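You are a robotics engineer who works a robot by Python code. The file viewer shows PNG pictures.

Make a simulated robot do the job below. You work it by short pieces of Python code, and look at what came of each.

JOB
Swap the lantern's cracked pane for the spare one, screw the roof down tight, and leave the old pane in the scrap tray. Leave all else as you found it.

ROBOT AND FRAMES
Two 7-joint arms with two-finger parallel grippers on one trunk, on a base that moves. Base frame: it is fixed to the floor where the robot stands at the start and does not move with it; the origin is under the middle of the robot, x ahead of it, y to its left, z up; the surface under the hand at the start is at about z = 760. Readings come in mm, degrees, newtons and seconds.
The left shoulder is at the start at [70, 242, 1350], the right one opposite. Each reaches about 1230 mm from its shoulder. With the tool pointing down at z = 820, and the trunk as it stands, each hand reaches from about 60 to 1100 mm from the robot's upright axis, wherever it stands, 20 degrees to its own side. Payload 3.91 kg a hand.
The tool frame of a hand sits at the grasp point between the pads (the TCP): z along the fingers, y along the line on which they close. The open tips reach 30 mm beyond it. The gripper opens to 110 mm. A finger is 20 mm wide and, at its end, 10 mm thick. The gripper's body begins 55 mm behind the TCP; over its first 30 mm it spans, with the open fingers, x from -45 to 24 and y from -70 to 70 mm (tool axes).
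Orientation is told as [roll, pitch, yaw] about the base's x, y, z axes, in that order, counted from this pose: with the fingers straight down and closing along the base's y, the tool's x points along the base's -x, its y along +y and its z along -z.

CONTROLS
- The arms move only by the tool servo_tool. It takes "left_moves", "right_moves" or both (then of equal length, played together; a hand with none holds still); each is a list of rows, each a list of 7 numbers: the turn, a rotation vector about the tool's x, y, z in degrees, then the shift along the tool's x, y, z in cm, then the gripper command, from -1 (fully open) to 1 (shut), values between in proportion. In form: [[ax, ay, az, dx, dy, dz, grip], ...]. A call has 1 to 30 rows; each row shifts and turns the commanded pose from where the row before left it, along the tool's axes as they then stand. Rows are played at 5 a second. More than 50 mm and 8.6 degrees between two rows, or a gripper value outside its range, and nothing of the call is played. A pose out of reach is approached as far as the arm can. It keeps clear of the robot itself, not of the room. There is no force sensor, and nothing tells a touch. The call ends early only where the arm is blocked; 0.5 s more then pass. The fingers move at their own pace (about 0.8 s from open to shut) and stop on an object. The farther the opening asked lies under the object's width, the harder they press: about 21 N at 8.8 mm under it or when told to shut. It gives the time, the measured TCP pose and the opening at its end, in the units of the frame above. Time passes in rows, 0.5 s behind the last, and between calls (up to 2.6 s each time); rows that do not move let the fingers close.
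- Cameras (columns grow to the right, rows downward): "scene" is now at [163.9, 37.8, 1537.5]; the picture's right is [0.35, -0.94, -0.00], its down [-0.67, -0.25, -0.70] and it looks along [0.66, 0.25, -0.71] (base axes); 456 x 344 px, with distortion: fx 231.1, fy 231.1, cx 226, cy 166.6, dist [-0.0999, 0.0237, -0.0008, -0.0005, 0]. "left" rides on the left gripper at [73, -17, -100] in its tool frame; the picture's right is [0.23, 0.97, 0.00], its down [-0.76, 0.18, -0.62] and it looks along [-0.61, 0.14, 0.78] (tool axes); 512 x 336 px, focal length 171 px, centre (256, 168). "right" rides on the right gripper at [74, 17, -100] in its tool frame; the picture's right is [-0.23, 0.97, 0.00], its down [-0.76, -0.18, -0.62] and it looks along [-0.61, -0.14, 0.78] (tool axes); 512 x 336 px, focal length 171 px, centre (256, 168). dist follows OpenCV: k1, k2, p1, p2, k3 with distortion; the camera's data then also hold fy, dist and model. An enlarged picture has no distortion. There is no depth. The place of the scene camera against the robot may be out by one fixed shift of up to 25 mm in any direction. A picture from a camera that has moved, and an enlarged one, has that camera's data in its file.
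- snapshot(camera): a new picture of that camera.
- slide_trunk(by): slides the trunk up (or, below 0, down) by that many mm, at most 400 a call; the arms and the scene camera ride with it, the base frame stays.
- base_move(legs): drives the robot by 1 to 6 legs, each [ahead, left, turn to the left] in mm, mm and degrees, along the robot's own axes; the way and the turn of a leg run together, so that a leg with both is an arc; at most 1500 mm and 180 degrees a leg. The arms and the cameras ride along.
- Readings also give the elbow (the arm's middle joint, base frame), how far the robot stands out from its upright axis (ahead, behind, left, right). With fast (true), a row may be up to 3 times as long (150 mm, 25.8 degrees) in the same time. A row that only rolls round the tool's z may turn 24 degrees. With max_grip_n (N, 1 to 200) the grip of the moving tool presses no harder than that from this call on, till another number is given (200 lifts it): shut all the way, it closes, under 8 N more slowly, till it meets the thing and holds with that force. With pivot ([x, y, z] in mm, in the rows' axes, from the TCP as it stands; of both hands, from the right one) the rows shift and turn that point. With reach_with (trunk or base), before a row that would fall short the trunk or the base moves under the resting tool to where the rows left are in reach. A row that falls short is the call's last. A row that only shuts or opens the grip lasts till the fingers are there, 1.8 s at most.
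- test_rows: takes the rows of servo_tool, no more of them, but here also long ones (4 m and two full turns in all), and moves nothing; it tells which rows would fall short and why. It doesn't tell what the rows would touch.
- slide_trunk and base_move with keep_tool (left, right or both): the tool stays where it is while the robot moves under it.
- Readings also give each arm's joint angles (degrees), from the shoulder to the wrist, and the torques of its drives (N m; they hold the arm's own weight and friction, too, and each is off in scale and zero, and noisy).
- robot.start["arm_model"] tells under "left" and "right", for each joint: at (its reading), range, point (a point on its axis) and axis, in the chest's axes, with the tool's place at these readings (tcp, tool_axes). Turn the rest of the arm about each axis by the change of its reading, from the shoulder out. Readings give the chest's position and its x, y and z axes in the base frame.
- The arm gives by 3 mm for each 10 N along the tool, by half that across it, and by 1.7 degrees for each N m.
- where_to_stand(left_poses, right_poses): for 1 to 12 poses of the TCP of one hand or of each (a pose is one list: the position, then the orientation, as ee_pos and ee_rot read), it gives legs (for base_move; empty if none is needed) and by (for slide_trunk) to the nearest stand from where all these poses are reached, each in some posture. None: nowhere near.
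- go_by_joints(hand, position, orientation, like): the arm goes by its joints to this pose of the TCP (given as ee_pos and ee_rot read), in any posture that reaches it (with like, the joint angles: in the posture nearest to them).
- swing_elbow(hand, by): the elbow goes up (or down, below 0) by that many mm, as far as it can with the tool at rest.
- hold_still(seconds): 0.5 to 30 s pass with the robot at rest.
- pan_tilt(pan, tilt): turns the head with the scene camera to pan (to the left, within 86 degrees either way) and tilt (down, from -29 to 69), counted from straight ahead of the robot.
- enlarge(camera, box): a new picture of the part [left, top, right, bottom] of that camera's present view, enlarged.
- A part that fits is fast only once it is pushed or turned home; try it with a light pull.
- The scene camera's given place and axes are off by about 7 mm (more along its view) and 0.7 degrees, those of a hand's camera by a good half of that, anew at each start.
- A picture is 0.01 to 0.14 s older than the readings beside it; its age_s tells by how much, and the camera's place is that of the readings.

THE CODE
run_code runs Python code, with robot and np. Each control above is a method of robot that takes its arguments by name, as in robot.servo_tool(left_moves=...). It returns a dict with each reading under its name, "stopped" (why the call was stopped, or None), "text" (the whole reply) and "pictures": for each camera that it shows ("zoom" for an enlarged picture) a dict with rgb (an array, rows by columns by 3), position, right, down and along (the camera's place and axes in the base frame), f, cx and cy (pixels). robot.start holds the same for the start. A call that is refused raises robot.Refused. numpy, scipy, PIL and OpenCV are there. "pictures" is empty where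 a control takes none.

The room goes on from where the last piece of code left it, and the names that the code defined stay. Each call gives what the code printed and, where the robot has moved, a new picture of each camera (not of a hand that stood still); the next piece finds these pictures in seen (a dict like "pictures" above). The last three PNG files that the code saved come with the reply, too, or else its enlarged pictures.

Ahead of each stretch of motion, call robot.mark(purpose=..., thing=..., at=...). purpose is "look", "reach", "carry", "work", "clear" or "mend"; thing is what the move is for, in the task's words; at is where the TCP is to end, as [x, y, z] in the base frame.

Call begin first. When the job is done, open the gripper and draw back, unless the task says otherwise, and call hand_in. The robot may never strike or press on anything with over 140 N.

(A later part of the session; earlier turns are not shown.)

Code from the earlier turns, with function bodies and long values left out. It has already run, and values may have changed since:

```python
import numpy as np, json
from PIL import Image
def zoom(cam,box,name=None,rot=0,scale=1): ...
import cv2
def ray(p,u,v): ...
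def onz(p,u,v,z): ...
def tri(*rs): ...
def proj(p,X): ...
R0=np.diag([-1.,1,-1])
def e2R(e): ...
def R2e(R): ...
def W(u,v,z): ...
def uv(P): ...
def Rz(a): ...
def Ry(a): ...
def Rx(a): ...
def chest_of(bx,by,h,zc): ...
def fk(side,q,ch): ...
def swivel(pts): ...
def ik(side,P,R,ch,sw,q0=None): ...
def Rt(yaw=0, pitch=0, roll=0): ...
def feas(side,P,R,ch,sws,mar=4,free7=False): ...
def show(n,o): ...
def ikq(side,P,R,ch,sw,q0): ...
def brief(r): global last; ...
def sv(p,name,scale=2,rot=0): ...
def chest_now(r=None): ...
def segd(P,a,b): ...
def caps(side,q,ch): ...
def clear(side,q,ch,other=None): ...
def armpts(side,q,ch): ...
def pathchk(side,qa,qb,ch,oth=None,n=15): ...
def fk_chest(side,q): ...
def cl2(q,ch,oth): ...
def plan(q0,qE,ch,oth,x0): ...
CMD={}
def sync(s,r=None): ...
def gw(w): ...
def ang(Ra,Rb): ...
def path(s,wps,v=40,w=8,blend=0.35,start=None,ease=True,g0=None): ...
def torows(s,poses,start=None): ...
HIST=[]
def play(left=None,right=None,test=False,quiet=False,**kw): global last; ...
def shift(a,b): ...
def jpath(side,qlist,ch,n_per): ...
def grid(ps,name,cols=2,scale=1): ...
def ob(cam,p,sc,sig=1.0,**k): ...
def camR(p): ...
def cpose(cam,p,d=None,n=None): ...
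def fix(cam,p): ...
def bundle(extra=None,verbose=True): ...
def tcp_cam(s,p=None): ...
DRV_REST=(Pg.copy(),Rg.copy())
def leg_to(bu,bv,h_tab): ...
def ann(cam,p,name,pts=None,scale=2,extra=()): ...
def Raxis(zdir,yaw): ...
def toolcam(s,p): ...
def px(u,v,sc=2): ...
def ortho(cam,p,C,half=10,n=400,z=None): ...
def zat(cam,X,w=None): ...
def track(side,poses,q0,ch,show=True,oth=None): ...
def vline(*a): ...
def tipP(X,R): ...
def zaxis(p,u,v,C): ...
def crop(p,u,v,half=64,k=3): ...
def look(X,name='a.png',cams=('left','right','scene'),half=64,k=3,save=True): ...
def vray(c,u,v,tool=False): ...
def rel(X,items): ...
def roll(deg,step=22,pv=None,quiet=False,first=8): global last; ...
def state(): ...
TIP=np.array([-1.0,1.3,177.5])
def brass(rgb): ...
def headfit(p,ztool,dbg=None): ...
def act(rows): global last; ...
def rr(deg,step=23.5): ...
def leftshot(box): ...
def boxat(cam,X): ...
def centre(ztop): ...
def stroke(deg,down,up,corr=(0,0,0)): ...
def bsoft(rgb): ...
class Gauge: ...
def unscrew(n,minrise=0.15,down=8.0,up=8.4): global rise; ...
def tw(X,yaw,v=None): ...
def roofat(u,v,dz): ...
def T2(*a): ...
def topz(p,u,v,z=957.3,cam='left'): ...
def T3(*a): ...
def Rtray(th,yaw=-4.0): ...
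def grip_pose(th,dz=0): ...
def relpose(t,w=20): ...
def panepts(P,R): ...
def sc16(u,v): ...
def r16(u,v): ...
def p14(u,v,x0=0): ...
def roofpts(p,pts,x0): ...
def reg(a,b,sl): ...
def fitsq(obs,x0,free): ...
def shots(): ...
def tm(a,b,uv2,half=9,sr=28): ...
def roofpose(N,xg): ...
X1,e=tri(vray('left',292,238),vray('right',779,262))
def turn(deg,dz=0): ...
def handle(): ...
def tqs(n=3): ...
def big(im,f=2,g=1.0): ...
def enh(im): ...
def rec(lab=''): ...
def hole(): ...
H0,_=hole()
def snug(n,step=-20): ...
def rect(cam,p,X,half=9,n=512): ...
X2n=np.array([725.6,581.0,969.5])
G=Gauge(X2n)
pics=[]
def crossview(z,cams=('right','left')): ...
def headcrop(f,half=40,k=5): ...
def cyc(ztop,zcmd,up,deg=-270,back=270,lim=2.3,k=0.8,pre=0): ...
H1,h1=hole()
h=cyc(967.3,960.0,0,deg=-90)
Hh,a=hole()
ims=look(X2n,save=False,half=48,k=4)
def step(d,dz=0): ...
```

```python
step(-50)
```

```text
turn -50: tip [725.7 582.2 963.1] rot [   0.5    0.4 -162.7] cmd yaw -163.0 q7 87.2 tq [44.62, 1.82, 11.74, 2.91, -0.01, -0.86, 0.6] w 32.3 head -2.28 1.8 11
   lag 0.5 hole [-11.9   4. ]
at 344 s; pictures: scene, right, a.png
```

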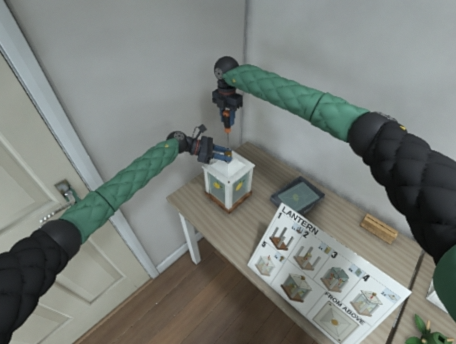

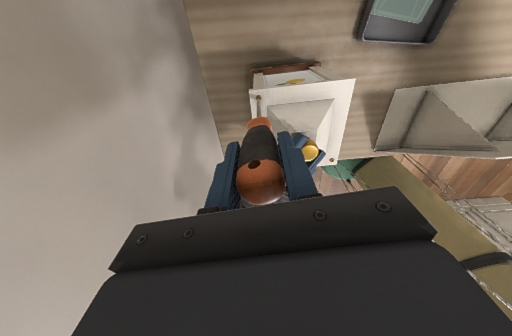

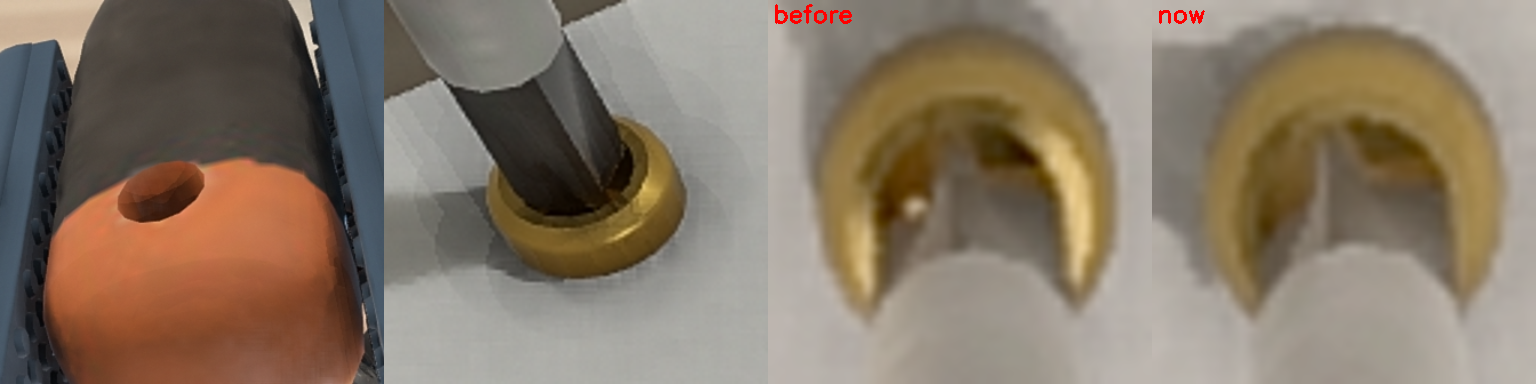

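```python
step(-18)
```

```text
turn -18: tip [726.8 580.8 962.2] rot [  0.4   0.1 179.5] cmd yaw 179.0 q7 104.4 tq [47.32, 1.51, 14.55, 3.84, -0.34, -0.51, 0.54] w 32.6 head -2.31 1.8 13
   lag 0.6 hole [-20.4   9.3]
at 344 s; pictures: scene, right, a.png
```

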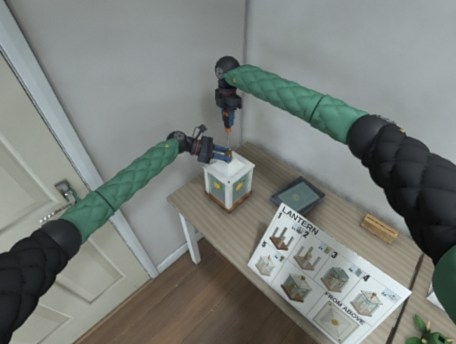

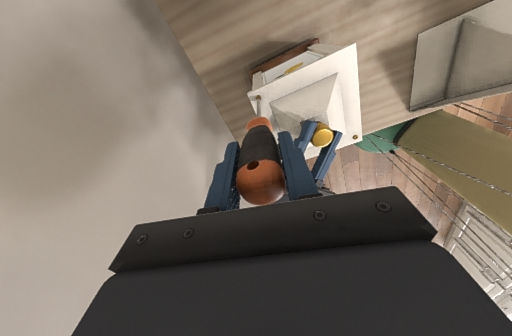

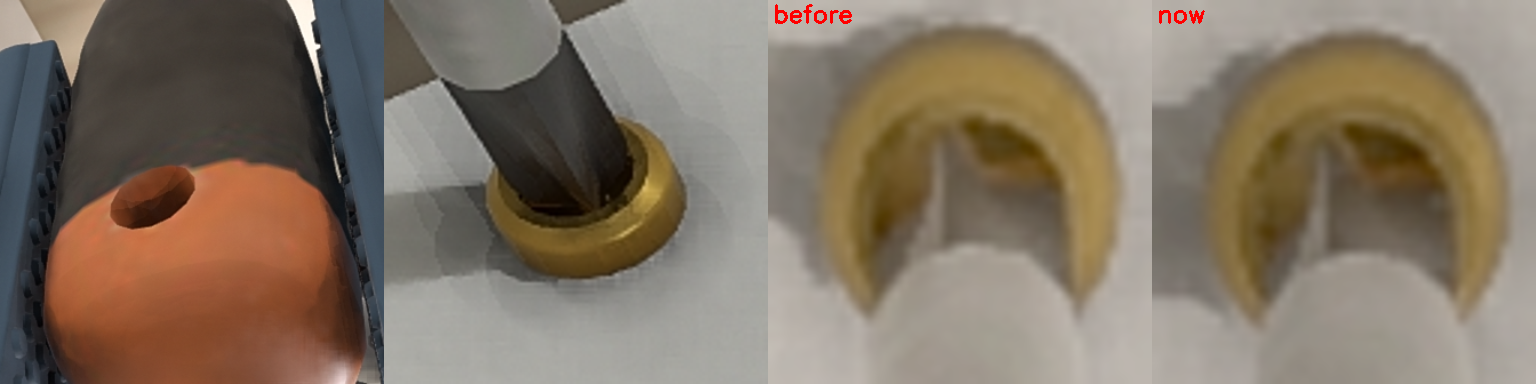

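```python
robot.mark(purpose='clear',thing='far roof screw',at=[726,580,1165])
act([('roll',7),('move',[0,0,6]),('move',[0,0,12]),('move',[0,0,8])])
Hh,a=hole();print('hole',Hh-H0,last['right_width'],G.read())
T=[headcrop('pics/229_zoom.png'),headcrop(zat('left',X2n)['rgb'])]
XN=np.array([X1[0],X1[1],967.])
T+=[headcrop('pics/120_zoom.png'),headcrop(zat('left',XN)['rgb'])]
T+=[cv2.resize(big(rect(cam,zat(cam,X),X,half=6),1,0.6),(400,400)) for cam,X in [('left',np.array([725.6,581.0,966.9])),('right',np.array([725.6,581.0,966.9])),('left',XN),('right',XN)]]
grid(T,'a.png',cols=4)
```

```text
hole [-20.4   9.4] 32.6 (np.float64(-2.2500000000000004), np.float64(1.75), np.float64(10.983582895405029))
at 346 s; pictures: scene, right, a.png
```

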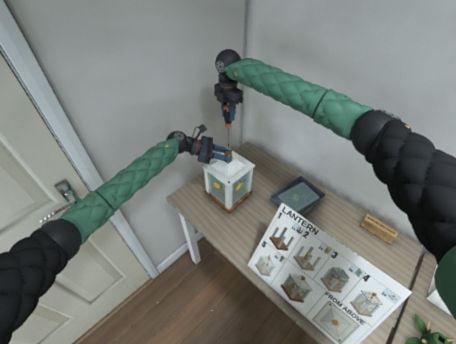

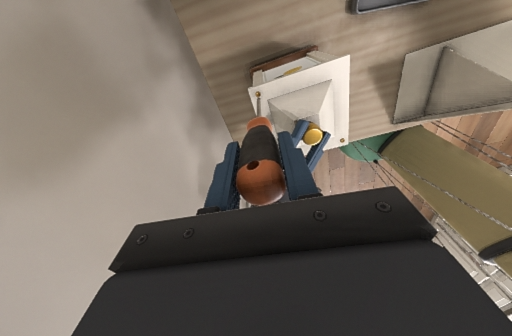

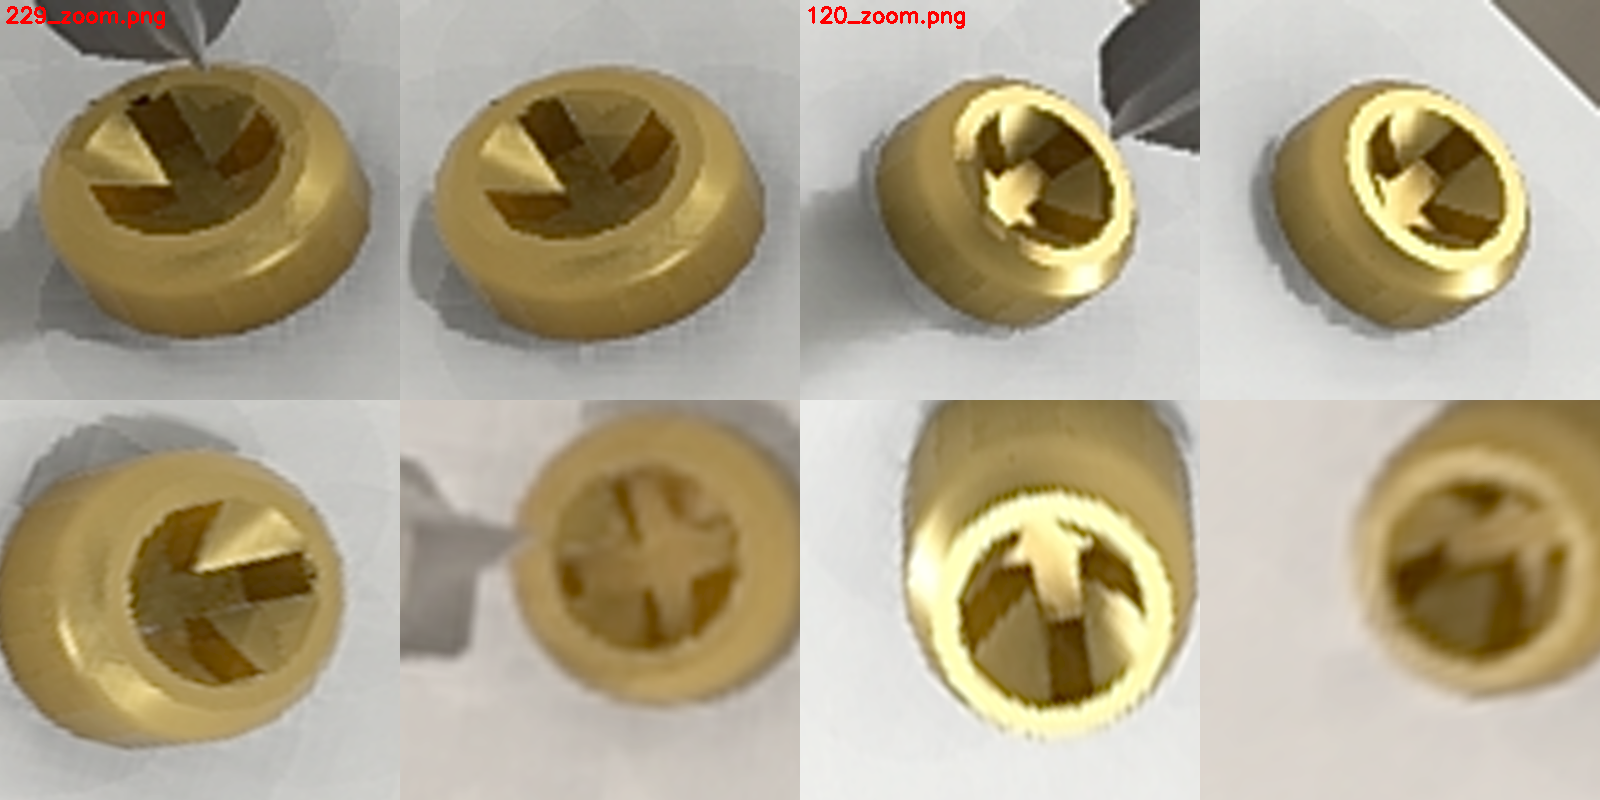

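```python
for cm,h in HIST:
    if h.get('time',0)<60:
        print(h['time'],'L',cm['left'][0],R2e(cm['left'][1]),h['left_width'],h['left_joint angles'],'| R',cm['right'][0],R2e(cm['right'][1]),h['right_width'],h['right_joint angles'],h.get('base'),h.get('chest_position',''))
print(list(last.keys()))
print(DRV_REST)
```

```text
12.4 L [ 475.   448.8 1329.9] [0.  0.1 0.2] 109.9 [97.9, -18.6, 91.9, 121.5, 83.7, 86.8, 77.3] | R [ 600. -260. 1290.] [0. 0. 0.] 110.1 [78.7, 42.1, -75.8, 120.0, -94.5, 99.8, -103.5] None 
20.7 L [ 673.3  561.5 1270.4] [-76.7   5.2 123.8] 109.9 [23.8, 5.9, 40.9, 112.7, 5.6, -58.7, 80.3] | R [ 600. -260. 1290.] [0. 0. 0.] 110.1 [79.0, 42.1, -76.0, 119.8, -94.3, 99.6, -103.7] None 
25.1 L [ 640.2  323.1 1079.2] [ -0. -30.   0.] 109.9 [4.6, 42.0, -1.1, 115.9, 36.5, -83.5, 17.8] | R [ 600. -260. 1290.] [0. 0. 0.] 110.1 [78.9, 42.1, -76.0, 119.6, -94.3, 99.6, -103.8] None 
27.8 L [678.  331.3 861.7] [8. 0. 0.] 46.1 [16.9, 36.4, -19.7, 87.0, 31.5, -93.8, 13.4] | R [ 600. -260. 1290.] [0. 0. 0.] 110.1 [79.0, 42.1, -76.0, 119.8, -94.3, 99.6, -103.7] None 
29.4 L [669.8 343.2 793.1] [ 5.  -3.6  0.8] 36.1 [14.2, 34.9, -18.7, 81.4, 31.5, -83.3, 11.2] | R [ 600. -260. 1290.] [0. 0. 0.] 110.1 [79.0, 42.1, -76.0, 119.8, -94.3, 99.6, -103.7] None 
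29.9 L [669.8 343.2 793.1] [ 5.  -3.6  0.8] 25.8 [14.2, 34.9, -18.6, 81.3, 31.6, -83.3, 11.1] | R [ 600. -260. 1290.] [0. 0. 0.] 110.1 [79.0, 42.1, -76.0, 119.8, -94.3, 99.6, -103.7] None 
solution.py:74: UserWarning: Gimbal lock detected. Setting third angle to zero since it is not possible to uniquely determine all angles.
34.1 L [ 562.6  313.1 1100. ] [ 21. -90.   0.] 25.8 [-16.8, 14.3, 11.1, 124.9, -29.9, -27.5, 44.1] | R [ 600. -260. 1290.] [0. 0. 0.] 110.1 [78.9, 42.0, -76.1, 119.4, -94.4, 99.6, -104.0] None 
46.6 L [ 576.9  302.5 1101. ] [ -8.5 -89.7  28.5] 25.8 [9.8, 20.5, -45.4, 118.2, -12.2, -22.6, 32.5] | R [ 596.3  309.3 1158.9] [-0.2  0.5 20. ] 50.9 [69.2, 41.6, -79.8, 117.1, -105.2, 93.2, -66.4] None 
47.4 L [ 576.9  302.5 1101. ] [ -8.5 -89.7  28.5] 25.8 [9.8, 20.6, -45.4, 118.2, -12.2, -22.6, 32.5] | R [ 596.3  309.3 1158.9] [-0.2  0.5 20. ] 31.6 [69.3, 41.5, -79.9, 117.1, -105.2, 93.5, -66.3] None 
50.0 L [ 526.8  292.3 1101.9] [ 93.9 -85.2 -75.4] 49.4 [7.0, 26.1, -44.8, 122.5, -13.2, -20.3, 30.8] | R [ 596.3  309.3 1158.9] [-0.2  0.5 20. ] 31.6 [69.3, 41.5, -79.9, 117.0, -105.1, 93.5, -66.4] None 
56.4 L [ 623.9  536.7 1043.9] [  0.  70. 146.] 49.4 [49.2, 25.9, -60.3, 72.7, -58.9, 56.9, -80.7] | R [ 619.2  428.7 1154.5] [   0.    0. -169.] 31.6 [61.4, 30.2, -65.9, 100.8, -113.7, 101.8, 111.6] None 
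57.9 L [ 660.8  509.6 1027.2] [  0.  70. 146.] 40.9 [48.9, 22.4, -61.4, 71.1, -60.3, 54.9, -80.4] | R [ 620.7  424.6 1147.9] [   0.    0. -169.] 31.6 [60.9, 30.7, -66.0, 101.3, -113.9, 101.5, 111.6] None 
58.4 L [ 660.8  509.6 1027.2] [  0.  70. 146.] 31.0 [48.8, 22.4, -61.3, 71.2, -60.3, 54.8, -80.7] | R [ 620.7  424.6 1147.9] [   0.    0. -169.] 31.6 [60.9, 30.7, -66.0, 101.3, -113.9, 101.5, 111.6] None 
59.5 L [ 660.8  509.6 1027.2] [  0.  70. 146.] 31.0 [48.8, 22.4, -61.4, 71.2, -60.3, 54.8, -80.7] | R [ 620.9  425.7 1140.4] [   0.    0. -169.] 31.6 [60.6, 30.7, -66.2, 101.0, -114.3, 100.9, 111.4] None 
['stopped', 'text', 'time', 'left_ee_pos', 'left_ee_rot', 'left_width', 'left_joint angles', 'left_joint torques', 'left_elbow', 'right_ee_pos', 'right_ee_rot', 'right_width', 'right_joint angles', 'right_joint torques', 'right_elbow', "right joints allow a turn about the tool's z of", 'trunk travel left (down, up)', 'robot x, y, heading', 'stands out', 'chest position', 'chest axes', 'head pan, tilt', 'pictures']
(array([668.6, 343.3, 794.7]), array([[-1. , -0. ,  0.1],
       [-0. ,  1. ,  0.1],
       [-0.1,  0.1, -1. ]]))
at 346 s; pictures: none, as the robot has not moved
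```

```python
print(last['text'])
for cm,h in HIST:
    if 175<h.get('time',0)<240:
        print(h['time'],'L',uv(cm['left'][0]),R2e(cm['left'][1]),h['left_width'],h['left_joint angles'],uv(np.array(h['left_elbow'])))
```

```text
time: 345.6
left_ee_pos: [658.5, 512.8, 1025.7]
left_ee_rot: [0.3, 70.4, 146.1]
left_width: 30.9
left_joint angles: [45.1, 20.7, -54.2, 71.8, -67.0, 58.2, -78.2]
left_joint torques: [57.02, 3.89, 16.65, 15.24, 1.4, -0.84, 0.13]
left_elbow: [52.5, 391.9, 1126.8]
right_ee_pos: [725.0, 582.3, 1163.0]
right_ee_rot: [0.0, 0.2, -174.1]
right_width: 32.6
right_joint angles: [71.8, 21.5, -70.6, 70.5, -110.9, 95.2, 98.9]
right_joint torques: [49.62, 0.84, 16.12, 3.87, -0.28, -0.27, 0.38]
right_elbow: [808.8, 81.2, 1328.3]
right joints allow a turn about the tool's z of: [80.0, -270.0]
trunk travel left (down, up): [-925.0, 15.0]
robot x, y, heading: [175.6, -203.8, 59.9]
stands out: [1016.0, 270.0, 506.0, 505.0]
chest position: [182.6, -190.3, 1477.5]
chest axes: [[0.5029, 0.8643, -0.0117], [-0.8643, 0.5029, 0.0001], [0.0059, 0.01, 0.9999]]
head pan, tilt: [-5.1, 45.0]
175.7 L [588.5 220.7 865.3] [ -0.3  67.4 145.2] 48.1 [31.6, 31.6, -66.7, 88.4, -66.9, 41.5, -84.5] [ -23.3  341.5 1080.4]
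178.7 L [ 689.2  368.8 1003. ] [  0.    0.  100.5] 30.1 [72.4, 21.0, -94.8, 82.3, -105.4, 76.7, -75.7] [ 198.5  451.1 1320.4]
180.3 L [690.9 367.2 958.8] [  0.    0.  100.6] 20.3 [70.1, 19.6, -95.9, 79.1, -107.0, 74.2, -76.6] [ 206.5  441.5 1296.7]
181.3 L [690.  367.2 958.8] [  0.    0.  100.6] 2.7 [70.2, 19.6, -95.9, 79.1, -106.9, 74.4, -76.7] [ 206.5  441.5 1296.7]
182.9 L [690.  367.2 988.8] [  0.    0.  100.6] 2.4 [71.8, 20.4, -95.1, 81.1, -105.9, 76.2, -76.1] [ 200.7  447.3 1315.9]
185.2 L [ 690.   367.2 1158.8] [  0.    0.  100.6] 2.4 [80.8, 23.3, -90.1, 89.2, -98.8, 85.9, -73.2] [ 191.7  472.6 1397.6]
189.0 L [922.  126.8 899. ] [-50.  -0.  86.] 2.4 [55.7, 0.9, -91.0, 65.5, -130.7, 25.3, -78.6] [ 309.3  294.8 1174. ]
190.4 L [924.7 125.2 876.8] [-50.  -0.  86.] 2.4 [55.1, -0.3, -91.8, 62.5, -129.2, 23.4, -80.3] [ 314.   283.7 1167.4]
194.6 L [883.3 136.3 811.3] [-30.   0.  86.] 19.4 [57.3, -2.6, -98.2, 57.9, -119.6, 38.0, -83.9] [ 338.5  277.2 1182.6]
198.2 L [890.8 141.2 967. ] [  -1.3    1.  -168.3] 29.4 [62.2, -8.8, -83.8, 57.6, -120.5, 82.9, 18.2] [ 391.3  254.4 1236. ]
201.5 L [893.7 143.1 992.5] [  0.    0.  -52.8] 29.4 [55.1, -10.9, -67.8, 58.1, -134.0, 92.4, 128.0] [ 385.3  215.6 1189.8]
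205.5 L [1060.4 -247.6  931.5] [  0.   0. -79.] 24.6 [54.2, -14.8, -69.8, 47.9, -135.3, 85.6, 125.2] [ 629.8   17.3 1189.7]
206.4 L [1060.4 -247.6  931.5] [  0.   0. -79.] 2.7 [54.1, -14.7, -69.6, 47.9, -135.0, 85.6, 125.0] [ 629.5   18.3 1188.2]
208.4 L [1038.4 -247.6 1011.5] [  0.   0. -79.] 2.6 [55.6, -10.4, -68.6, 61.4, -133.3, 94.1, 130.6] [ 630.5   60.2 1194.9]
216.3 L [ 688.5  368.5 1136. ] [  0.    0.  100.7] 2.6 [74.1, 23.2, -83.2, 89.2, -105.0, 90.0, -73.5] [ 187.   467.1 1342.1]
218.2 L [ 690.8  370.  1107. ] [  0.    0.2 100.1] 2.6 [72.7, 22.9, -84.0, 87.9, -106.0, 88.0, -75.4] [ 186.4  464.2 1327.6]
221.4 L [690.8 370.  946.5] [  0.    0.2 100.1] 2.6 [64.5, 19.9, -87.9, 78.9, -112.8, 78.5, -78.9] [ 192.1  431.8 1256.2]
223.1 L [ 687.9  367.5 1007.6] [ -0.1   1.1 101.2] 28.5 [67.2, 21.6, -86.2, 83.3, -109.9, 82.2, -76.3] [ 187.4  447.2 1278. ]
226.2 L [586.2 218.8 855.1] [  0.  70. 146.] 47.4 [25.1, 29.2, -58.0, 87.5, -70.6, 45.8, -85.7] [ -31.5  302.7 1046.8]
228.1 L [616.6 188.2 833.4] [  0.  70. 146.] 40.6 [25.2, 25.1, -59.2, 84.1, -71.8, 44.5, -86.8] [  -3.   284.9 1030.1]
229.1 L [614.  192.8 833.4] [  0.  70. 146.] 30.9 [25.2, 25.4, -59.1, 84.0, -71.6, 44.8, -87.0] [  -3.3  285.  1033.1]
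230.8 L [614.  192.8 848.4] [  0.  70. 146.] 30.9 [25.8, 26.2, -59.4, 86.0, -72.3, 44.3, -84.7] [  -8.9  290.7 1038. ]
235.0 L [ 747.7  378.1 1040.2] [  0.  70. 146.] 30.9 [45.7, 21.1, -54.3, 72.5, -67.2, 58.3, -77.1] [ 122.1  378.2 1133. ]
236.0 L [ 749.   376.5 1035.7] [  0.   70.  146.2] 30.9 [45.6, 20.8, -54.3, 71.9, -67.2, 58.3, -77.6] [ 124.   375.5 1132.8]
236.7 L [ 748.2  374.9 1036. ] [  0.   70.  146.4] 30.9 [45.5, 21.0, -54.5, 72.6, -67.6, 57.5, -76.8] [ 121.7  377.4 1131.4]
237.8 L [ 748.2  375.7 1032.4] [  0.   70.  146.2] 30.9 [45.4, 20.9, -54.4, 72.2, -67.5, 57.6, -77.2] [ 123.2  374.8 1134.6]
239.1 L [ 748.1  376.2 1026.5] [  0.   70.  145.9] 30.9 [45.1, 20.5, -54.1, 71.3, -66.9, 58.3, -78.5] [ 125.2  374.7 1128.7]
at 346 s; pictures: none, as the robot has not moved
```

```python
ch=chest_now();qL=np.array(last['left_joint angles']);qR=np.array(last['right_joint angles'])
hd=-5.
RH=Rz(hd)@Ry(-90)@R0@Rz(180);zt=RH[:,2];print(RH)
XD=W(655,200,1085)
PLh=XD-22*zt;PRh=XD+[0,0,58];RRh=e2R([0,0,hd-180-7.5])
Pk,Rk_=CMD['left']
wl=[(Pk+[0,0,0.5],Rk_,gw(48),0.25),(Pk-55*Rk_[:,2]+[0,0,3],Rk_,gw(48),22),(W(650,365,1075),Rz(-24)@Ry(-80)@R0@Rz(180),None),(PLh-75*zt+[0,0,0],RH,None)]
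pl=path('left',wl,v=30,w=6)
Pr=CMD['right'][0]
wr=[(np.r_[W(820,425,0)[:2],1225],e2R([0,0,-176]),None,16),(W(770,330,1250),e2R([0,0,-182]),None,24),(W(700,230,1205),e2R([0,0,-189]),None,24),(PRh,RRh,None,20)]
pr=path('right',wr,v=24,w=6)
print(len(pl),len(pr))
q=track('left',pl,qL,ch,show=2);print();q2=track('right',pr,qR,ch,show=2)
Prest,Rrest=DRV_REST;Rrest2=Rrest@Rz(180);print(R2e(Rrest2),uv(Prest))
wl2=[(PLh,RH,None),(PLh+[0,0,-20],RH,None),(W(680,195,975),Rz(0)@Rx(4)@Ry(-45)@R0@Rz(180),None),(Prest-75*Rrest2[:,2],Rrest2,None),(Prest,Rrest2,None)]
pl2=path('left',wl2,v=30,w=6,start=(pl[-1][0],pl[-1][1]))
print();q3=track('left',pl2,q,ch,show=2)
```

```text
[[ 0.  -0.1  1. ]
 [ 0.  -1.  -0.1]
 [ 1.   0.  -0. ]]
15 20
0 [ 45.  20. -55.  72. -67.  58. -78.] 0.0 [267.  36.  79. 999.] [ 748.  376. 1026.] [ 138.  381. 1123.]
2 [ 45.  21. -54.  72. -67.  58. -78.] 0.0 [270.  38.  76. 999.] [ 745.  380. 1028.] [ 134.  383. 1124.]
4 [ 45.  23. -53.  74. -66.  60. -78.] 0.0 [289.  58.  53. 999.] [ 720.  402. 1042.] [ 112.  395. 1130.]
6 [ 40.  28. -50.  83. -65.  53. -75.] 0.0 [278.  75.  75. 999.] [ 681.  389. 1061.] [  54.  390. 1112.]
8 [ 33.  32. -47.  95. -65.  42. -72.] 0.0 [248.  95. 130. 999.] [ 641.  350. 1076.] [  -9.  368. 1087.]
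10 [ 27.  35. -48. 105. -70.  30. -68.] 0.0 [213. 106. 190. 999.] [ 609.  301. 1080.] [ -59.  346. 1072.]
12 [ 22.  37. -50. 113. -77.  17. -63.] 0.0 [186. 132. 225. 999.] [ 577.  251. 1083.] [-102.  329. 1066.]
14 [ 21.  39. -54. 117. -83.   9. -58.] 0.0 [178. 150. 225. 999.] [ 562.  227. 1085.] [-119.  330. 1073.]

0 [  72.   22.  -70.   71. -111.   96.   99.] 0.0 [235. 166. 125. 999.] [ 824.  430. 1168.] [ 824.  -69. 1322.]
2 [  73.   22.  -70.   72. -110.   97.  101.] 0.0 [246. 193. 127. 999.] [ 822.  428. 1195.] [ 828.  -70. 1333.]
4 [  74.   23.  -69.   75. -109.  100.  103.] 0.0 [257. 223. 137. 999.] [ 817.  418. 1224.] [ 835.  -77. 1342.]
6 [  73.   27.  -68.   83. -108.  102.  110.] 0.0 [256. 236. 175. 999.] [ 797.  381. 1237.] [ 849. -109. 1337.]
8 [  72.   30.  -67.   91. -106.  103.  117.] 0.0 [254. 245. 216. 999.] [ 775.  340. 1246.] [ 862. -142. 1332.]
10 [  69.   34.  -66.   98. -106.  104.  123.] 0.0 [246. 235. 255. 999.] [ 750.  302. 1237.] [ 869. -173. 1319.]
12 [  67.   36.  -66.  105. -106.  103.  129.] 0.0 [235. 221. 292. 999.] [ 724.  265. 1221.] [ 872. -202. 1305.]
14 [  64.   38.  -66.  111. -107.  103.  135.] 0.0 [198. 207. 326. 999.] [ 699.  232. 1202.] [ 873. -227. 1291.]
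16 [  62.   39.  -67.  114. -109.  102.  139.] 0.0 [168. 185. 343. 999.] [ 677.  215. 1173.] [ 869. -239. 1274.]
18 [  60.   39.  -69.  116. -111.  100.  142.] 0.0 [146. 167. 356. 999.] [ 658.  202. 1147.] [ 864. -247. 1259.]
19 [  59.   39.  -69.  116. -111.  100.  142.] 0.0 [143. 165. 358. 999.] [ 655.  200. 1143.] [ 863. -249. 1257.]
[  -5.     3.6 -179.2] [721.9 209.4 794.7]

0 [ 22.  39. -55. 116. -84.   8. -56.] 0.0 [172. 147. 220. 999.] [ 569.  225. 1085.] [-111.  335. 1074.]
2 [ 24.  33. -55. 113. -97.  10. -44.] 0.1 [137. 133. 233. 999.] [ 615.  211. 1083.] [ -64.  322. 1053.]
4 [  21.   28.  -51.  110. -110.   16.  -36.] 0.0 [113. 108. 269. 999.] [ 638.  205. 1058.] [ -42.  286. 1024.]
6 [  17.   23.  -46.  110. -129.   31.  -23.] 0.0 [103.  93. 308. 999.] [ 650.  202. 1034.] [-21. 244. 997.]
8 [  18.   20.  -45.  109. -140.   44.  -16.] 0.0 [ 96.  80. 321. 999.] [ 661.  199. 1012.] [  6. 231. 990.]
10 [  20.   17.  -47.  107. -147.   56.  -11.] 0.0 [ 90.  67. 325. 999.] [673. 197. 989.] [ 38. 230. 990.]
12 [  23.   15.  -49.  104. -151.   66.   -7.] 0.0 [ 68.  49. 321. 999.] [684. 196. 963.] [ 74. 234. 995.]
14 [  26.   12.  -52.   99. -153.   76.   -6.] 0.0 [ 50.  28. 318. 999.] [694. 198. 934.] [ 112.  237. 1004.]
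16 [  30.    9.  -54.   92. -154.   84.   -4.] 0.0 [ 39.  14. 318. 999.] [704. 201. 904.] [ 152.  237. 1015.]
18 [  33.    5.  -57.   84. -155.   91.   -4.] 0.0 [ 43.  17. 323. 999.] [714. 204. 873.] [ 192.  232. 1026.]
20 [  33.    4.  -58.   77. -156.   88.   -5.] 0.0 [ 57.  19. 334. 999.] [720. 207. 823.] [ 205.  221. 1026.]
22 [  32.    3.  -58.   73. -156.   85.   -6.] 0.0 [ 62.  14. 340. 999.] [722. 209. 795.] [ 209.  215. 1025.]
at 346 s; pictures: none, as the robot has not moved
```

```python
for hd,XDu in [(-18,(670,215,1095)),(-18,(690,215,1100)),(-15,(700,220,1110)),(-12,(690,230,1120))]:
    RH=Rz(hd)@Ry(-90)@R0@Rz(180);zt=RH[:,2];XD=W(*XDu)
    PLh=XD-22*zt;PRh=XD+[0,0,58];RRh=e2R([0,0,hd-180-7.5])
    wl=[(Pk-55*Rk_[:,2]+[0,0,3],Rk_,gw(48),22),(W(665,365,1080),Rz(-28)@Ry(-80)@R0@Rz(180),None),(PLh-72*zt,RH,None)]
    pl=path('left',wl,v=30,w=6);q=track('left',pl,qL,ch,show=0)
    pr=path('right',[(PRh,RRh,None)],v=40,w=8);q2=track('right',pr,qR,ch,show=0)
    print(hd,XDu,'pre',q.round(0),'R',q2.round(0))
    q=track('left',[(PLh,RH,0)],q,ch,show=1)
    wl2=[(W(695,200,975),Rz(-8)@Rx(4)@Ry(-40)@R0@Rz(180),None),(Prest-75*Rrest2[:,2],Rrest2,None),(Prest,Rrest2,None)]
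    pl2=path('left',wl2,v=30,w=6,start=(PLh,RH));q3=track('left',pl2,q,ch,show=5)
```

```text
-18 (670, 215, 1095) pre [ 22.  34. -44. 108. -65.  31. -74.] R [  59.   38.  -66.  113. -111.  102.  153.]
0 [ 26.  28. -50. 105. -70.  28. -70.] 0.0 [138. 113. 233. 999.] [ 651.  226. 1095.] [ -13.  317. 1043.]
0 [ 27.  29. -51. 105. -72.  27. -67.] 0.0 [135. 111. 227. 999.] [ 652.  225. 1091.] [ -13.  325. 1050.]
5 [  33.   27.  -59.  106. -122.   39.  -19.] 0.0 [105.  76. 209. 999.] [ 676.  211. 1027.] [  28.  346. 1067.]
10 [  37.   19.  -64.  100. -141.   65.   -3.] 0.0 [ 66.  36. 223. 999.] [699. 201. 956.] [ 109.  332. 1067.]
15 [  42.   10.  -70.   84. -144.   85.    5.] 0.0 [ 43.  17. 252. 999.] [715. 204. 874.] [ 203.  303. 1078.]
19 [  40.    7.  -72.   73. -145.   80.    3.] 0.0 [ 62.  14. 278. 999.] [722. 209. 795.] [ 220.  277. 1067.]
-18 (690, 215, 1100) pre [ 24.  32. -46. 107. -66.  31. -72.] R [  60.   39.  -66.  112. -111.  102.  151.]
0 [ 28.  27. -50. 103. -71.  28. -69.] 0.0 [136. 109. 231. 999.] [ 671.  226. 1100.] [   7.  320. 1045.]
0 [ 29.  27. -52. 104. -73.  27. -66.] 0.0 [133. 107. 225. 999.] [ 671.  225. 1096.] [   7.  328. 1051.]
5 [  34.   27.  -59.  105. -122.   39.  -19.] 0.0 [104.  75. 207. 999.] [ 684.  211. 1030.] [  37.  348. 1069.]
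10 [  38.   20.  -65.  100. -141.   65.   -2.] 0.0 [ 66.  36. 220. 999.] [699. 201. 956.] [ 110.  335. 1070.]
15 [  42.   10.  -71.   84. -143.   85.    5.] 0.0 [ 43.  17. 249. 999.] [715. 204. 874.] [ 204.  306. 1081.]
19 [  41.    7.  -73.   73. -145.   80.    3.] 0.0 [ 62.  14. 276. 999.] [722. 209. 795.] [ 221.  279. 1069.]
-15 (700, 220, 1110) pre [ 25.  33. -47. 108. -69.  27. -69.] R [  61.   39.  -66.  111. -110.  102.  147.]
0 [ 29.  27. -52. 104. -74.  24. -64.] 0.0 [144. 116. 226. 999.] [ 680.  230. 1110.] [  12.  329. 1052.]
0 [ 31.  28. -54. 104. -77.  22. -62.] 0.0 [141. 114. 217. 999.] [ 681.  229. 1106.] [  12.  338. 1060.]
5 [  33.   26.  -58.  105. -125.   39.  -17.] 0.0 [106.  78. 212. 999.] [ 689.  213. 1034.] [  40.  343. 1065.]
10 [  37.   19.  -64.  100. -141.   65.   -2.] 0.0 [ 66.  36. 222. 999.] [699. 201. 956.] [ 110.  333. 1068.]
15 [  42.   10.  -70.   84. -143.   85.    5.] 0.0 [ 44.  17. 251. 999.] [715. 204. 874.] [ 203.  304. 1079.]
19 [  41.    7.  -72.   73. -145.   80.    3.] 0.0 [ 62.  14. 277. 999.] [722. 209. 795.] [ 221.  278. 1068.]
-12 (690, 230, 1120) pre [ 25.  35. -48. 111. -72.  23. -65.] R [  62.   38.  -66.  111. -109.  102.  146.]
0 [ 30.  29. -53. 106. -78.  19. -59.] 0.0 [159. 130. 213. 999.] [ 670.  239. 1120.] [  -2.  342. 1063.]
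0 [ 32.  30. -55. 106. -81.  18. -56.] 0.0 [155. 127. 203. 999.] [ 670.  237. 1116.] [  -1.  352. 1071.]
5 [  32.   26.  -57.  106. -127.   40.  -15.] 0.0 [110.  83. 217. 999.] [ 684.  217. 1038.] [  35.  338. 1061.]
10 [  37.   19.  -64.  100. -141.   66.   -3.] 0.0 [ 65.  35. 226. 999.] [699. 201. 955.] [ 110.  329. 1065.]
15 [  41.   10.  -70.   84. -144.   86.    5.] 0.0 [ 44.  17. 254. 999.] [715. 204. 874.] [ 203.  301. 1076.]
19 [  40.    7.  -71.   73. -146.   80.    3.] 0.0 [ 62.  14. 280. 999.] [722. 209. 795.] [ 220.  275. 1065.]
at 346 s; pictures: none, as the robot has not moved
```

```python
hd=-18.;RH=Rz(hd)@Ry(-90)@R0@Rz(180);zt=RH[:,2];XD=W(680,210,1095)
PLh=XD-22*zt;PRh=XD+[0,0,58];RRh=e2R([0,0,hd-180-7.5])
wl=[(Pk+[0,0,0.8],Rk_,gw(48),0.27),(Pk-55*Rk_[:,2]+[0,0,4],Rk_,gw(48),20),(W(665,365,1082),Rz(-28)@Ry(-80)@R0@Rz(180),None),(PLh-62*zt,RH,None)]
pl=path('left',wl,v=26,w=6)
wr=[(np.r_[W(822,425,0)[:2],1228],e2R([0,0,-177]),None,15),(W(785,330,1248),e2R([0,0,-186]),None,24),(W(725,240,1205),e2R([0,0,-198]),None,24),(PRh,RRh,None,20)]
pr=path('right',wr,v=24,w=6)
n=max(len(pl),len(pr));PL=pl+[pl[-1]]*(n-len(pl))
for k in range(0,n,2):
    tip=pr[k][0]+pr[k][1]@TIP;print(k,uv(PL[k][0]).round(),'%.2f'%PL[k][2],'tip',uv(tip).round(),'d',np.linalg.norm((PL[k][0]-tip)[:2]).round())
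play(left=pl,right=pr,test=True)
robot.mark(purpose='carry',thing='screwdriver (hand it to the left hand)',at=[float(x) for x in PRh])
play(left=pl,right=pr)
print('camL',tcp_cam('left')[0]-CMD['left'][0],R2e(tcp_cam('left')[1]@RH.T@R0),'camR',tcp_cam('right')[0]-CMD['right'][0],R2e(tcp_cam('right')[1]))
```

```text
0 [ 748.  376. 1026.] 0.92 tip [823. 429. 990.] d 92.0
2 [ 748.  376. 1026.] 0.43 tip [ 822.  427. 1014.] d 90.0
4 [ 736.  388. 1034.] 0.13 tip [ 820.  423. 1042.] d 91.0
6 [ 710.  405. 1050.] 0.13 tip [ 809.  393. 1057.] d 99.0
8 [ 679.  379. 1072.] 0.13 tip [ 792.  351. 1066.] d 117.0
10 [ 652.  340. 1085.] 0.13 tip [ 772.  312. 1062.] d 123.0
12 [ 629.  295. 1090.] 0.13 tip [ 748.  276. 1045.] d 120.0
14 [ 610.  257. 1094.] 0.13 tip [ 724.  243. 1027.] d 116.0
16 [ 607.  251. 1095.] 0.13 tip [ 701.  225. 1002.] d 98.0
18 [ 607.  251. 1095.] 0.13 tip [681. 212. 979.] d 85.0
TEST 20 every row is in reach
t 349.8 stopped None
left [542.6, 361.9, 1096.0] [153.1, 89.7, -44.8] w 47.7 uv [ 601.7  251.7 1096. ] q [22.3, 31.9, -45.4, 107.1, -65.9, 30.8, -73.5] elbow uv [ -69.  307. 1052.]
right [626.6, 336.6, 1152.9] [0.3, 0.2, 154.8] w 32.6 uv [ 679.3  210.9 1152.9] q [61.9, 39.7, -70.1, 112.5, -109.8, 99.0, 152.4] elbow uv [ 858. -256. 1285.]
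base [175.6, -203.8, 59.9] chest [181.2, -193.9, 1479.8] [754.0, 270.0, 602.0, 651.0]
left meas-cmd [-4.9  0.1  1. ] [-0.2 -0.2  0.1]
right meas-cmd [-0.8  0.7 -0.1] [-0.4 -0.1  0.3]
camL [-4.1  0.6  1.6] [-0.3 -0.2  0.1] camR [-0.1  1.6  0. ] [  0.1   0.1 154.7]
at 350 s; pictures: scene, right, left
```

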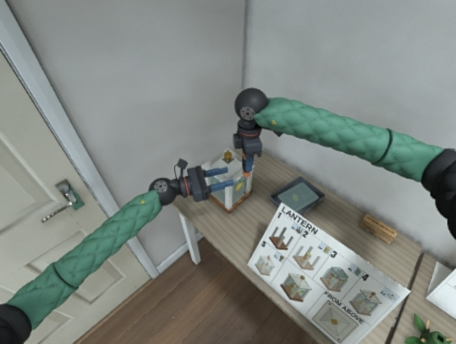

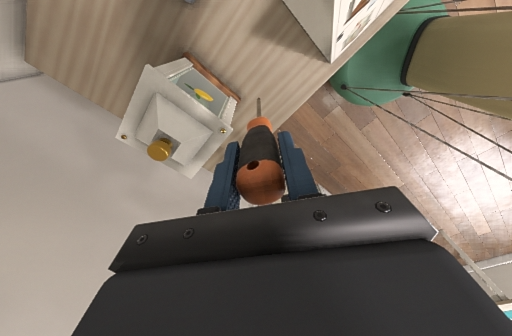

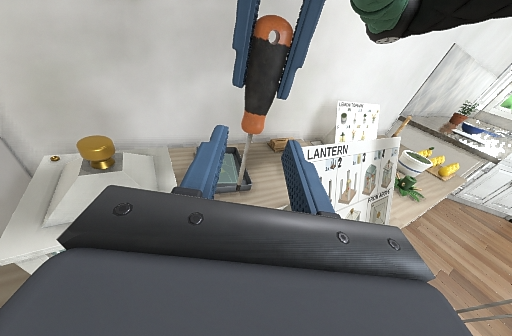

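```python
p=zoom('left',[170,20,350,200]);q=fix('left',p)
Pm,Rm=tcp_cam('right');im=cv2.resize(p['rgb'],None,fx=2,fy=2,interpolation=cv2.INTER_CUBIC)
for z in (0,30,58,73,120,177):
    X=Pm+Rm@np.array([-1*z/177,1.3*z/177,z]);u,v=proj(q,X);cv2.circle(im,(int(u*2),int(v*2)),3,(0,255,0),-1);cv2.putText(im,str(z),(int(u*2)+8,int(v*2)),0,0.6,(0,255,0),2)
Image.fromarray(im).save('a.png')
Pl,Rl=tcp_cam('left');print(Rl.T@(Pm+Rm@np.array([-.3,.4,58])-Pl))
```

```text
[-2.1 -1.6 87.2]
at 350 s; pictures: a.png
```

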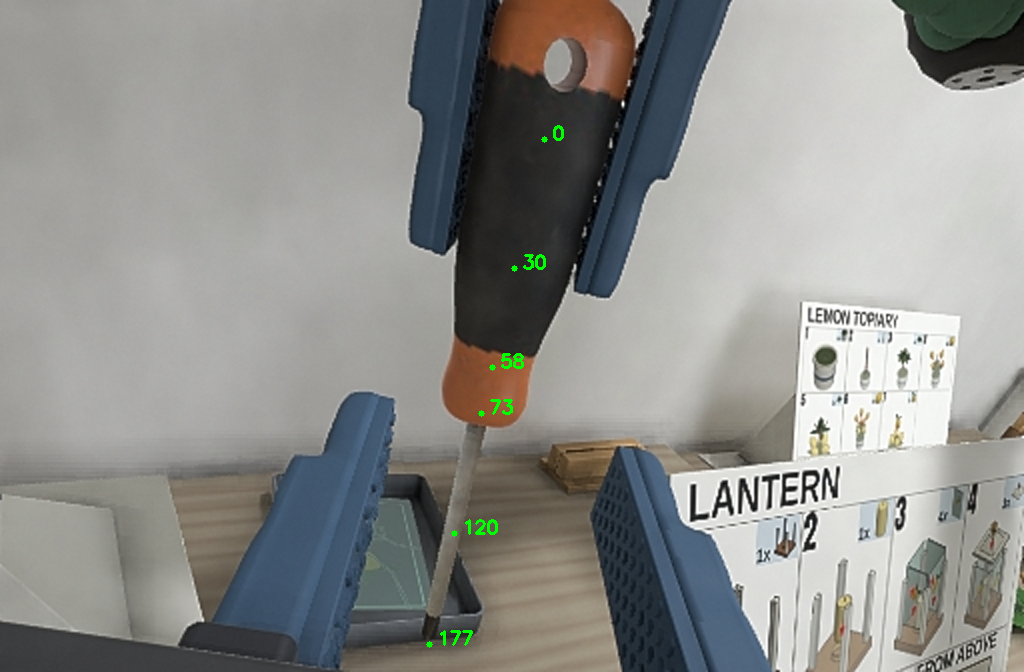

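```python
Pt=CMD['left'][0]+RH@np.array([-1.5,-1.6,64.5])
robot.mark(purpose='reach',thing='screwdriver',at=[float(x) for x in Pt])
play(left=path('left',[(Pt,RH,gw(38))],v=16))
Pm,Rm=tcp_cam('right');Pl,Rl=tcp_cam('left');d=Rl.T@(Pm+Rm@np.array([-.3,.4,58])-Pl);print(d)
p=zoom('left',[170,50,350,220],'a.png',scale=2)
```

```text
t 351.9 stopped None
left [606.2, 343.1, 1091.7] [-172.6, 89.7, -10.6] w 38.0 uv [ 660.5  221.1 1091.7] q [26.0, 26.7, -49.5, 103.4, -69.8, 28.3, -71.2] elbow uv [  -9.  303. 1045.]
right [626.1, 337.2, 1152.9] [0.3, 0.2, 154.8] w 32.6 uv [ 678.9  211.5 1152.9] q [61.9, 39.7, -70.1, 112.5, -109.8, 99.0, 152.4] elbow uv [ 858. -256. 1285.]
base [175.6, -203.8, 59.9] chest [182.0, -193.1, 1478.6] [754.0, 270.0, 554.0, 652.0]
left meas-cmd [-3.2 -0.3 -1.8] [-0.1 -0.3 -0. ]
[ 1.5 -0.4 22.8]
at 352 s; pictures: scene, left, a.png
```

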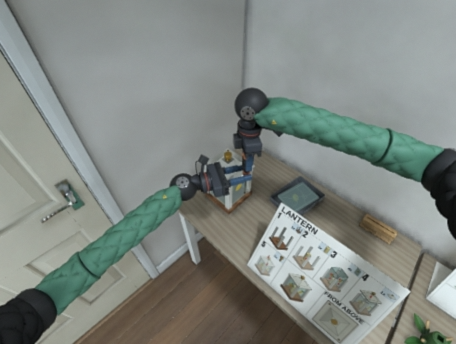

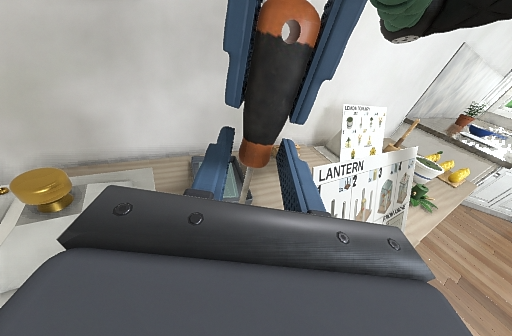

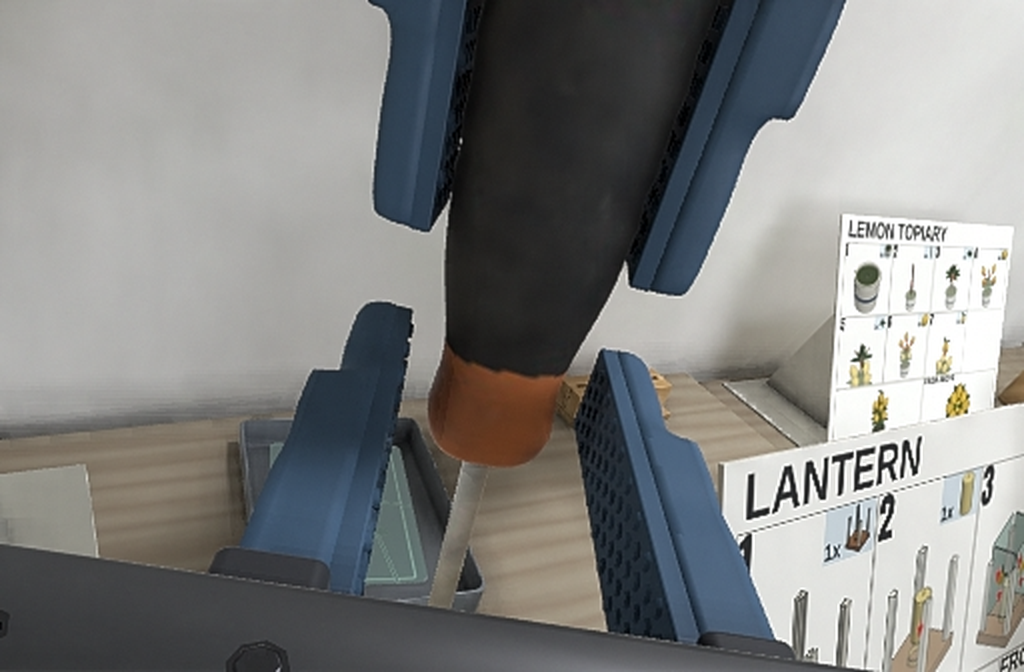

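```python
Pt=CMD['left'][0]+RH@np.array([1.5,-0.3,1.5])
play(left=[(Pt,RH,gw(33)),(Pt,RH,1.0),(Pt,RH,1.0),(Pt,RH,1.0)])
Pm,Rm=tcp_cam('right');Pl,Rl=tcp_cam('left');d=Rl.T@(Pm+Rm@np.array([-.3,.4,58])-Pl);print(d)
p=zoom('left',[170,50,350,220],'a.png',scale=2)
```

```text
t 353.6 stopped None
left [606.5, 343.1, 1094.1] [149.2, 89.8, -48.7] w 25.6 uv [ 660.8  221.1 1094.1] q [26.3, 26.9, -49.8, 103.6, -70.1, 28.0, -70.4] elbow uv [ -10.  304. 1049.]
right [626.7, 337.0, 1153.3] [0.2, 0.3, 154.7] w 32.6 uv [ 679.5  211.2 1153.3] q [61.9, 39.7, -70.1, 112.6, -109.8, 99.2, 152.8] elbow uv [ 860. -256. 1284.]
base [175.6, -203.8, 59.9] chest [182.0, -193.1, 1478.6] [753.0, 270.0, 555.0, 652.0]
left meas-cmd [-4.4 -0.2 -0.9] [-0.2 -0.1  0.1]
[-0.2 -0.8 21.6]
at 354 s; pictures: scene, left, a.png
```

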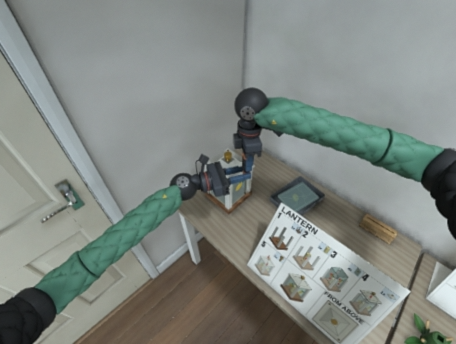

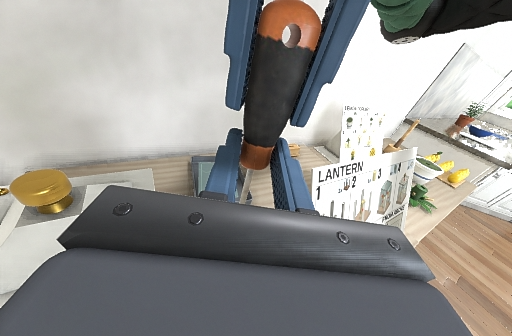

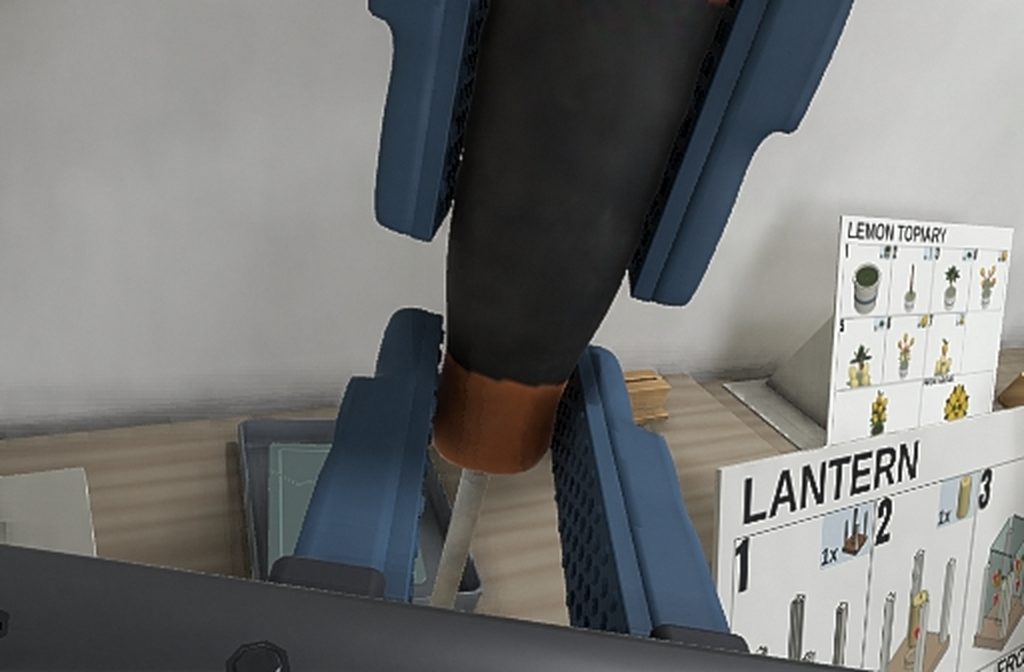

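```python
Pr,Rr_=CMD['right']
wr=[(Pr+[0,0,0.9],Rr_,gw(60),0.3),(Pr+[0,0,85],Rr_,gw(70),22),(W(640,-30,1290),e2R([0,0,hd-180+10]),-1.0,32)]
pr=path('right',wr,v=30,w=6)
Pl0=CMD['left'][0]
wl2=[(W(695,200,985),Rz(-8)@Rx(4)@Ry(-42)@R0@Rz(180),None),(Prest-95*Rrest2[:,2],Rrest2,None),(Prest-40*Rrest2[:,2],Rrest2,None,18)]
pl=[(Pl0,RH,1.0)]*8+path('left',wl2,v=28,w=6)
ch=chest_now();track('left',pl[8:],last['left_joint angles'],ch,show=3);track('right',pr,last['right_joint angles'],ch,show=4)
for k in range(8,len(pl),2):
    P,R,_=pl[k];print(k,'tip',uv(P+R@[-119,0,21.5]).round(),'end',uv(P+R@[88,0,21.5]).round(),'cam',uv(P+R@[73,-17,-100]).round(),'R',uv(pr[min(k,len(pr)-1)][0]).round())
play(left=pl,right=pr,test=True)
```

```text
0 [ 28.  28. -52. 104. -73.  26. -67.] 0.0 [127. 105. 229. 999.] [ 666.  220. 1091.] [   1.  325. 1050.]
3 [  33.   29.  -59.  105. -108.   29.  -32.] 0.0 [107.  89. 202. 999.] [ 676.  213. 1055.] [  17.  353. 1074.]
6 [  34.   25.  -59.  105. -130.   46.  -13.] 0.0 [ 99.  69. 216. 999.] [ 687.  206. 1015.] [  50.  339. 1063.]
9 [  36.   20.  -63.  102. -140.   62.   -4.] 0.0 [ 74.  49. 222. 999.] [697. 200. 974.] [  98.  333. 1066.]
12 [  40.   15.  -67.   95. -143.   77.    2.] 0.0 [ 48.  26. 231. 999.] [706. 201. 931.] [ 153.  324. 1075.]
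15 [  42.   10.  -70.   85. -143.   88.    6.] 0.0 [ 40.  20. 250. 999.] [714. 203. 887.] [ 208.  305. 1083.]
18 [  41.    8.  -71.   79. -144.   85.    4.] 0.0 [ 54.  18. 265. 999.] [718. 206. 839.] [ 215.  290. 1075.]
19 [  41.    8.  -71.   78. -145.   84.    4.] 0.0 [ 55.  18. 266. 999.] [719. 206. 834.] [ 216.  289. 1074.]
0 [  62.   40.  -70.  113. -110.   99.  153.] 0.0 [151. 168. 353. 999.] [ 680.  210. 1153.] [ 871. -248. 1277.]
4 [  63.   40.  -69.  114. -108.  100.  154.] 0.0 [164. 187. 353. 999.] [ 680.  210. 1173.] [ 874. -245. 1285.]
8 [  66.   42.  -66.  119. -102.  105.  154.] 0.0 [204. 264. 382. 999.] [ 675.  180. 1244.] [ 887. -258. 1316.]
12 [ 65.  54. -63. 133. -97. 104. 150.] 0.0 [209. 349. 499. 999.] [ 655.   60. 1271.] [ 897. -361. 1340.]
16 [ 64.  63. -60. 143. -92. 103. 144.] 0.0 [232. 424. 587. 999.] [ 640.  -30. 1290.] [ 892. -449. 1371.]
8 tip [682. 211. 972.] end [ 687.  208. 1179.] cam [ 588.  282. 1167.] R [ 675.  180. 1244.]
10 tip [670. 217. 947.] end [ 707.  198. 1150.] cam [ 605.  267. 1160.] R [ 665.  120. 1258.]
12 tip [655. 223. 924.] end [ 729.  188. 1114.] cam [ 628.  250. 1149.] R [ 655.   60. 1271.]
14 tip [641. 228. 905.] end [ 749.  179. 1075.] cam [ 654.  232. 1133.] R [ 645.   -0. 1284.]
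16 tip [628. 230. 891.] end [ 767.  173. 1033.] cam [ 682.  215. 1112.] R [ 640.  -30. 1290.]
18 tip [616. 231. 879.] end [782. 174. 988.] cam [ 711.  207. 1084.] R [ 640.  -30. 1290.]
20 tip [606. 230. 870.] end [793. 179. 942.] cam [ 741.  202. 1051.] R [ 640.  -30. 1290.]
22 tip [600. 227. 863.] end [800. 185. 895.] cam [ 769.  199. 1014.] R [ 640.  -30. 1290.]
24 tip [601. 226. 841.] end [804. 190. 854.] cam [783. 200. 976.] R [ 640.  -30. 1290.]
26 tip [603. 229. 810.] end [807. 192. 823.] cam [785. 202. 945.] R [ 640.  -30. 1290.]
TEST 28 every row is in reach
at 354 s; pictures: scene
```

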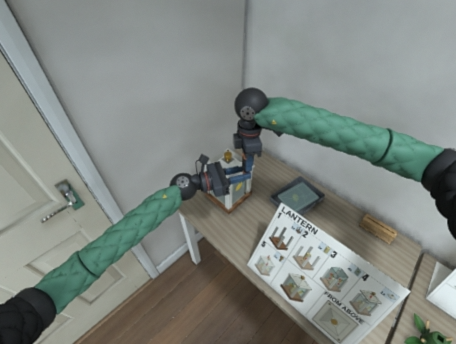

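```python
wr=[(Pr+[0,0,0.9],Rr_,gw(60),0.3),(Pr+[0,0,88],Rr_,gw(70),22),(W(690,10,1290),e2R([0,0,hd-180+5]),-1.0,30)]
pr=path('right',wr,v=30,w=6)
robot.mark(purpose='carry',thing='screwdriver',at=[float(x) for x in Prest])
play(left=pl,right=pr)
Pl,Rl=tcp_cam('left');print('cam',Pl,Pl-CMD['left'][0],R2e(Rl))
p=zoom('left',[170,10,350,220],'a.png',scale=2)
```

```text
t 360.7 stopped None
left [662.0, 338.4, 834.3] [-5.0, 3.6, -179.4] w 25.6 uv [714.4 205.9 834.3] q [46.1, 9.7, -78.4, 78.3, -138.8, 80.4, 8.3] elbow uv [ 211.  313. 1107.]
right [673.4, 144.9, 1289.9] [-0.2, 0.0, 166.7] w 108.6 uv [ 688.7   13.7 1289.9] q [66.5, 60.9, -62.3, 134.9, -93.9, 102.7, 143.8] elbow uv [ 887. -433. 1381.]
base [175.6, -203.8, 59.9] chest [185.8, -196.1, 1478.2] [780.0, 270.0, 380.0, 791.0]
left meas-cmd [-4.2 -1.4 -0.1] [ 0.   0.  -0.2]
right meas-cmd [-2.   3.4 -0.1] [ 0.2 -0.  -0.3]
cam [663.8 338.8 837.1] [-2.4 -1.   2.6] [  -5.     3.7 -179.3]
at 361 s; pictures: scene, right, left, a.png
```

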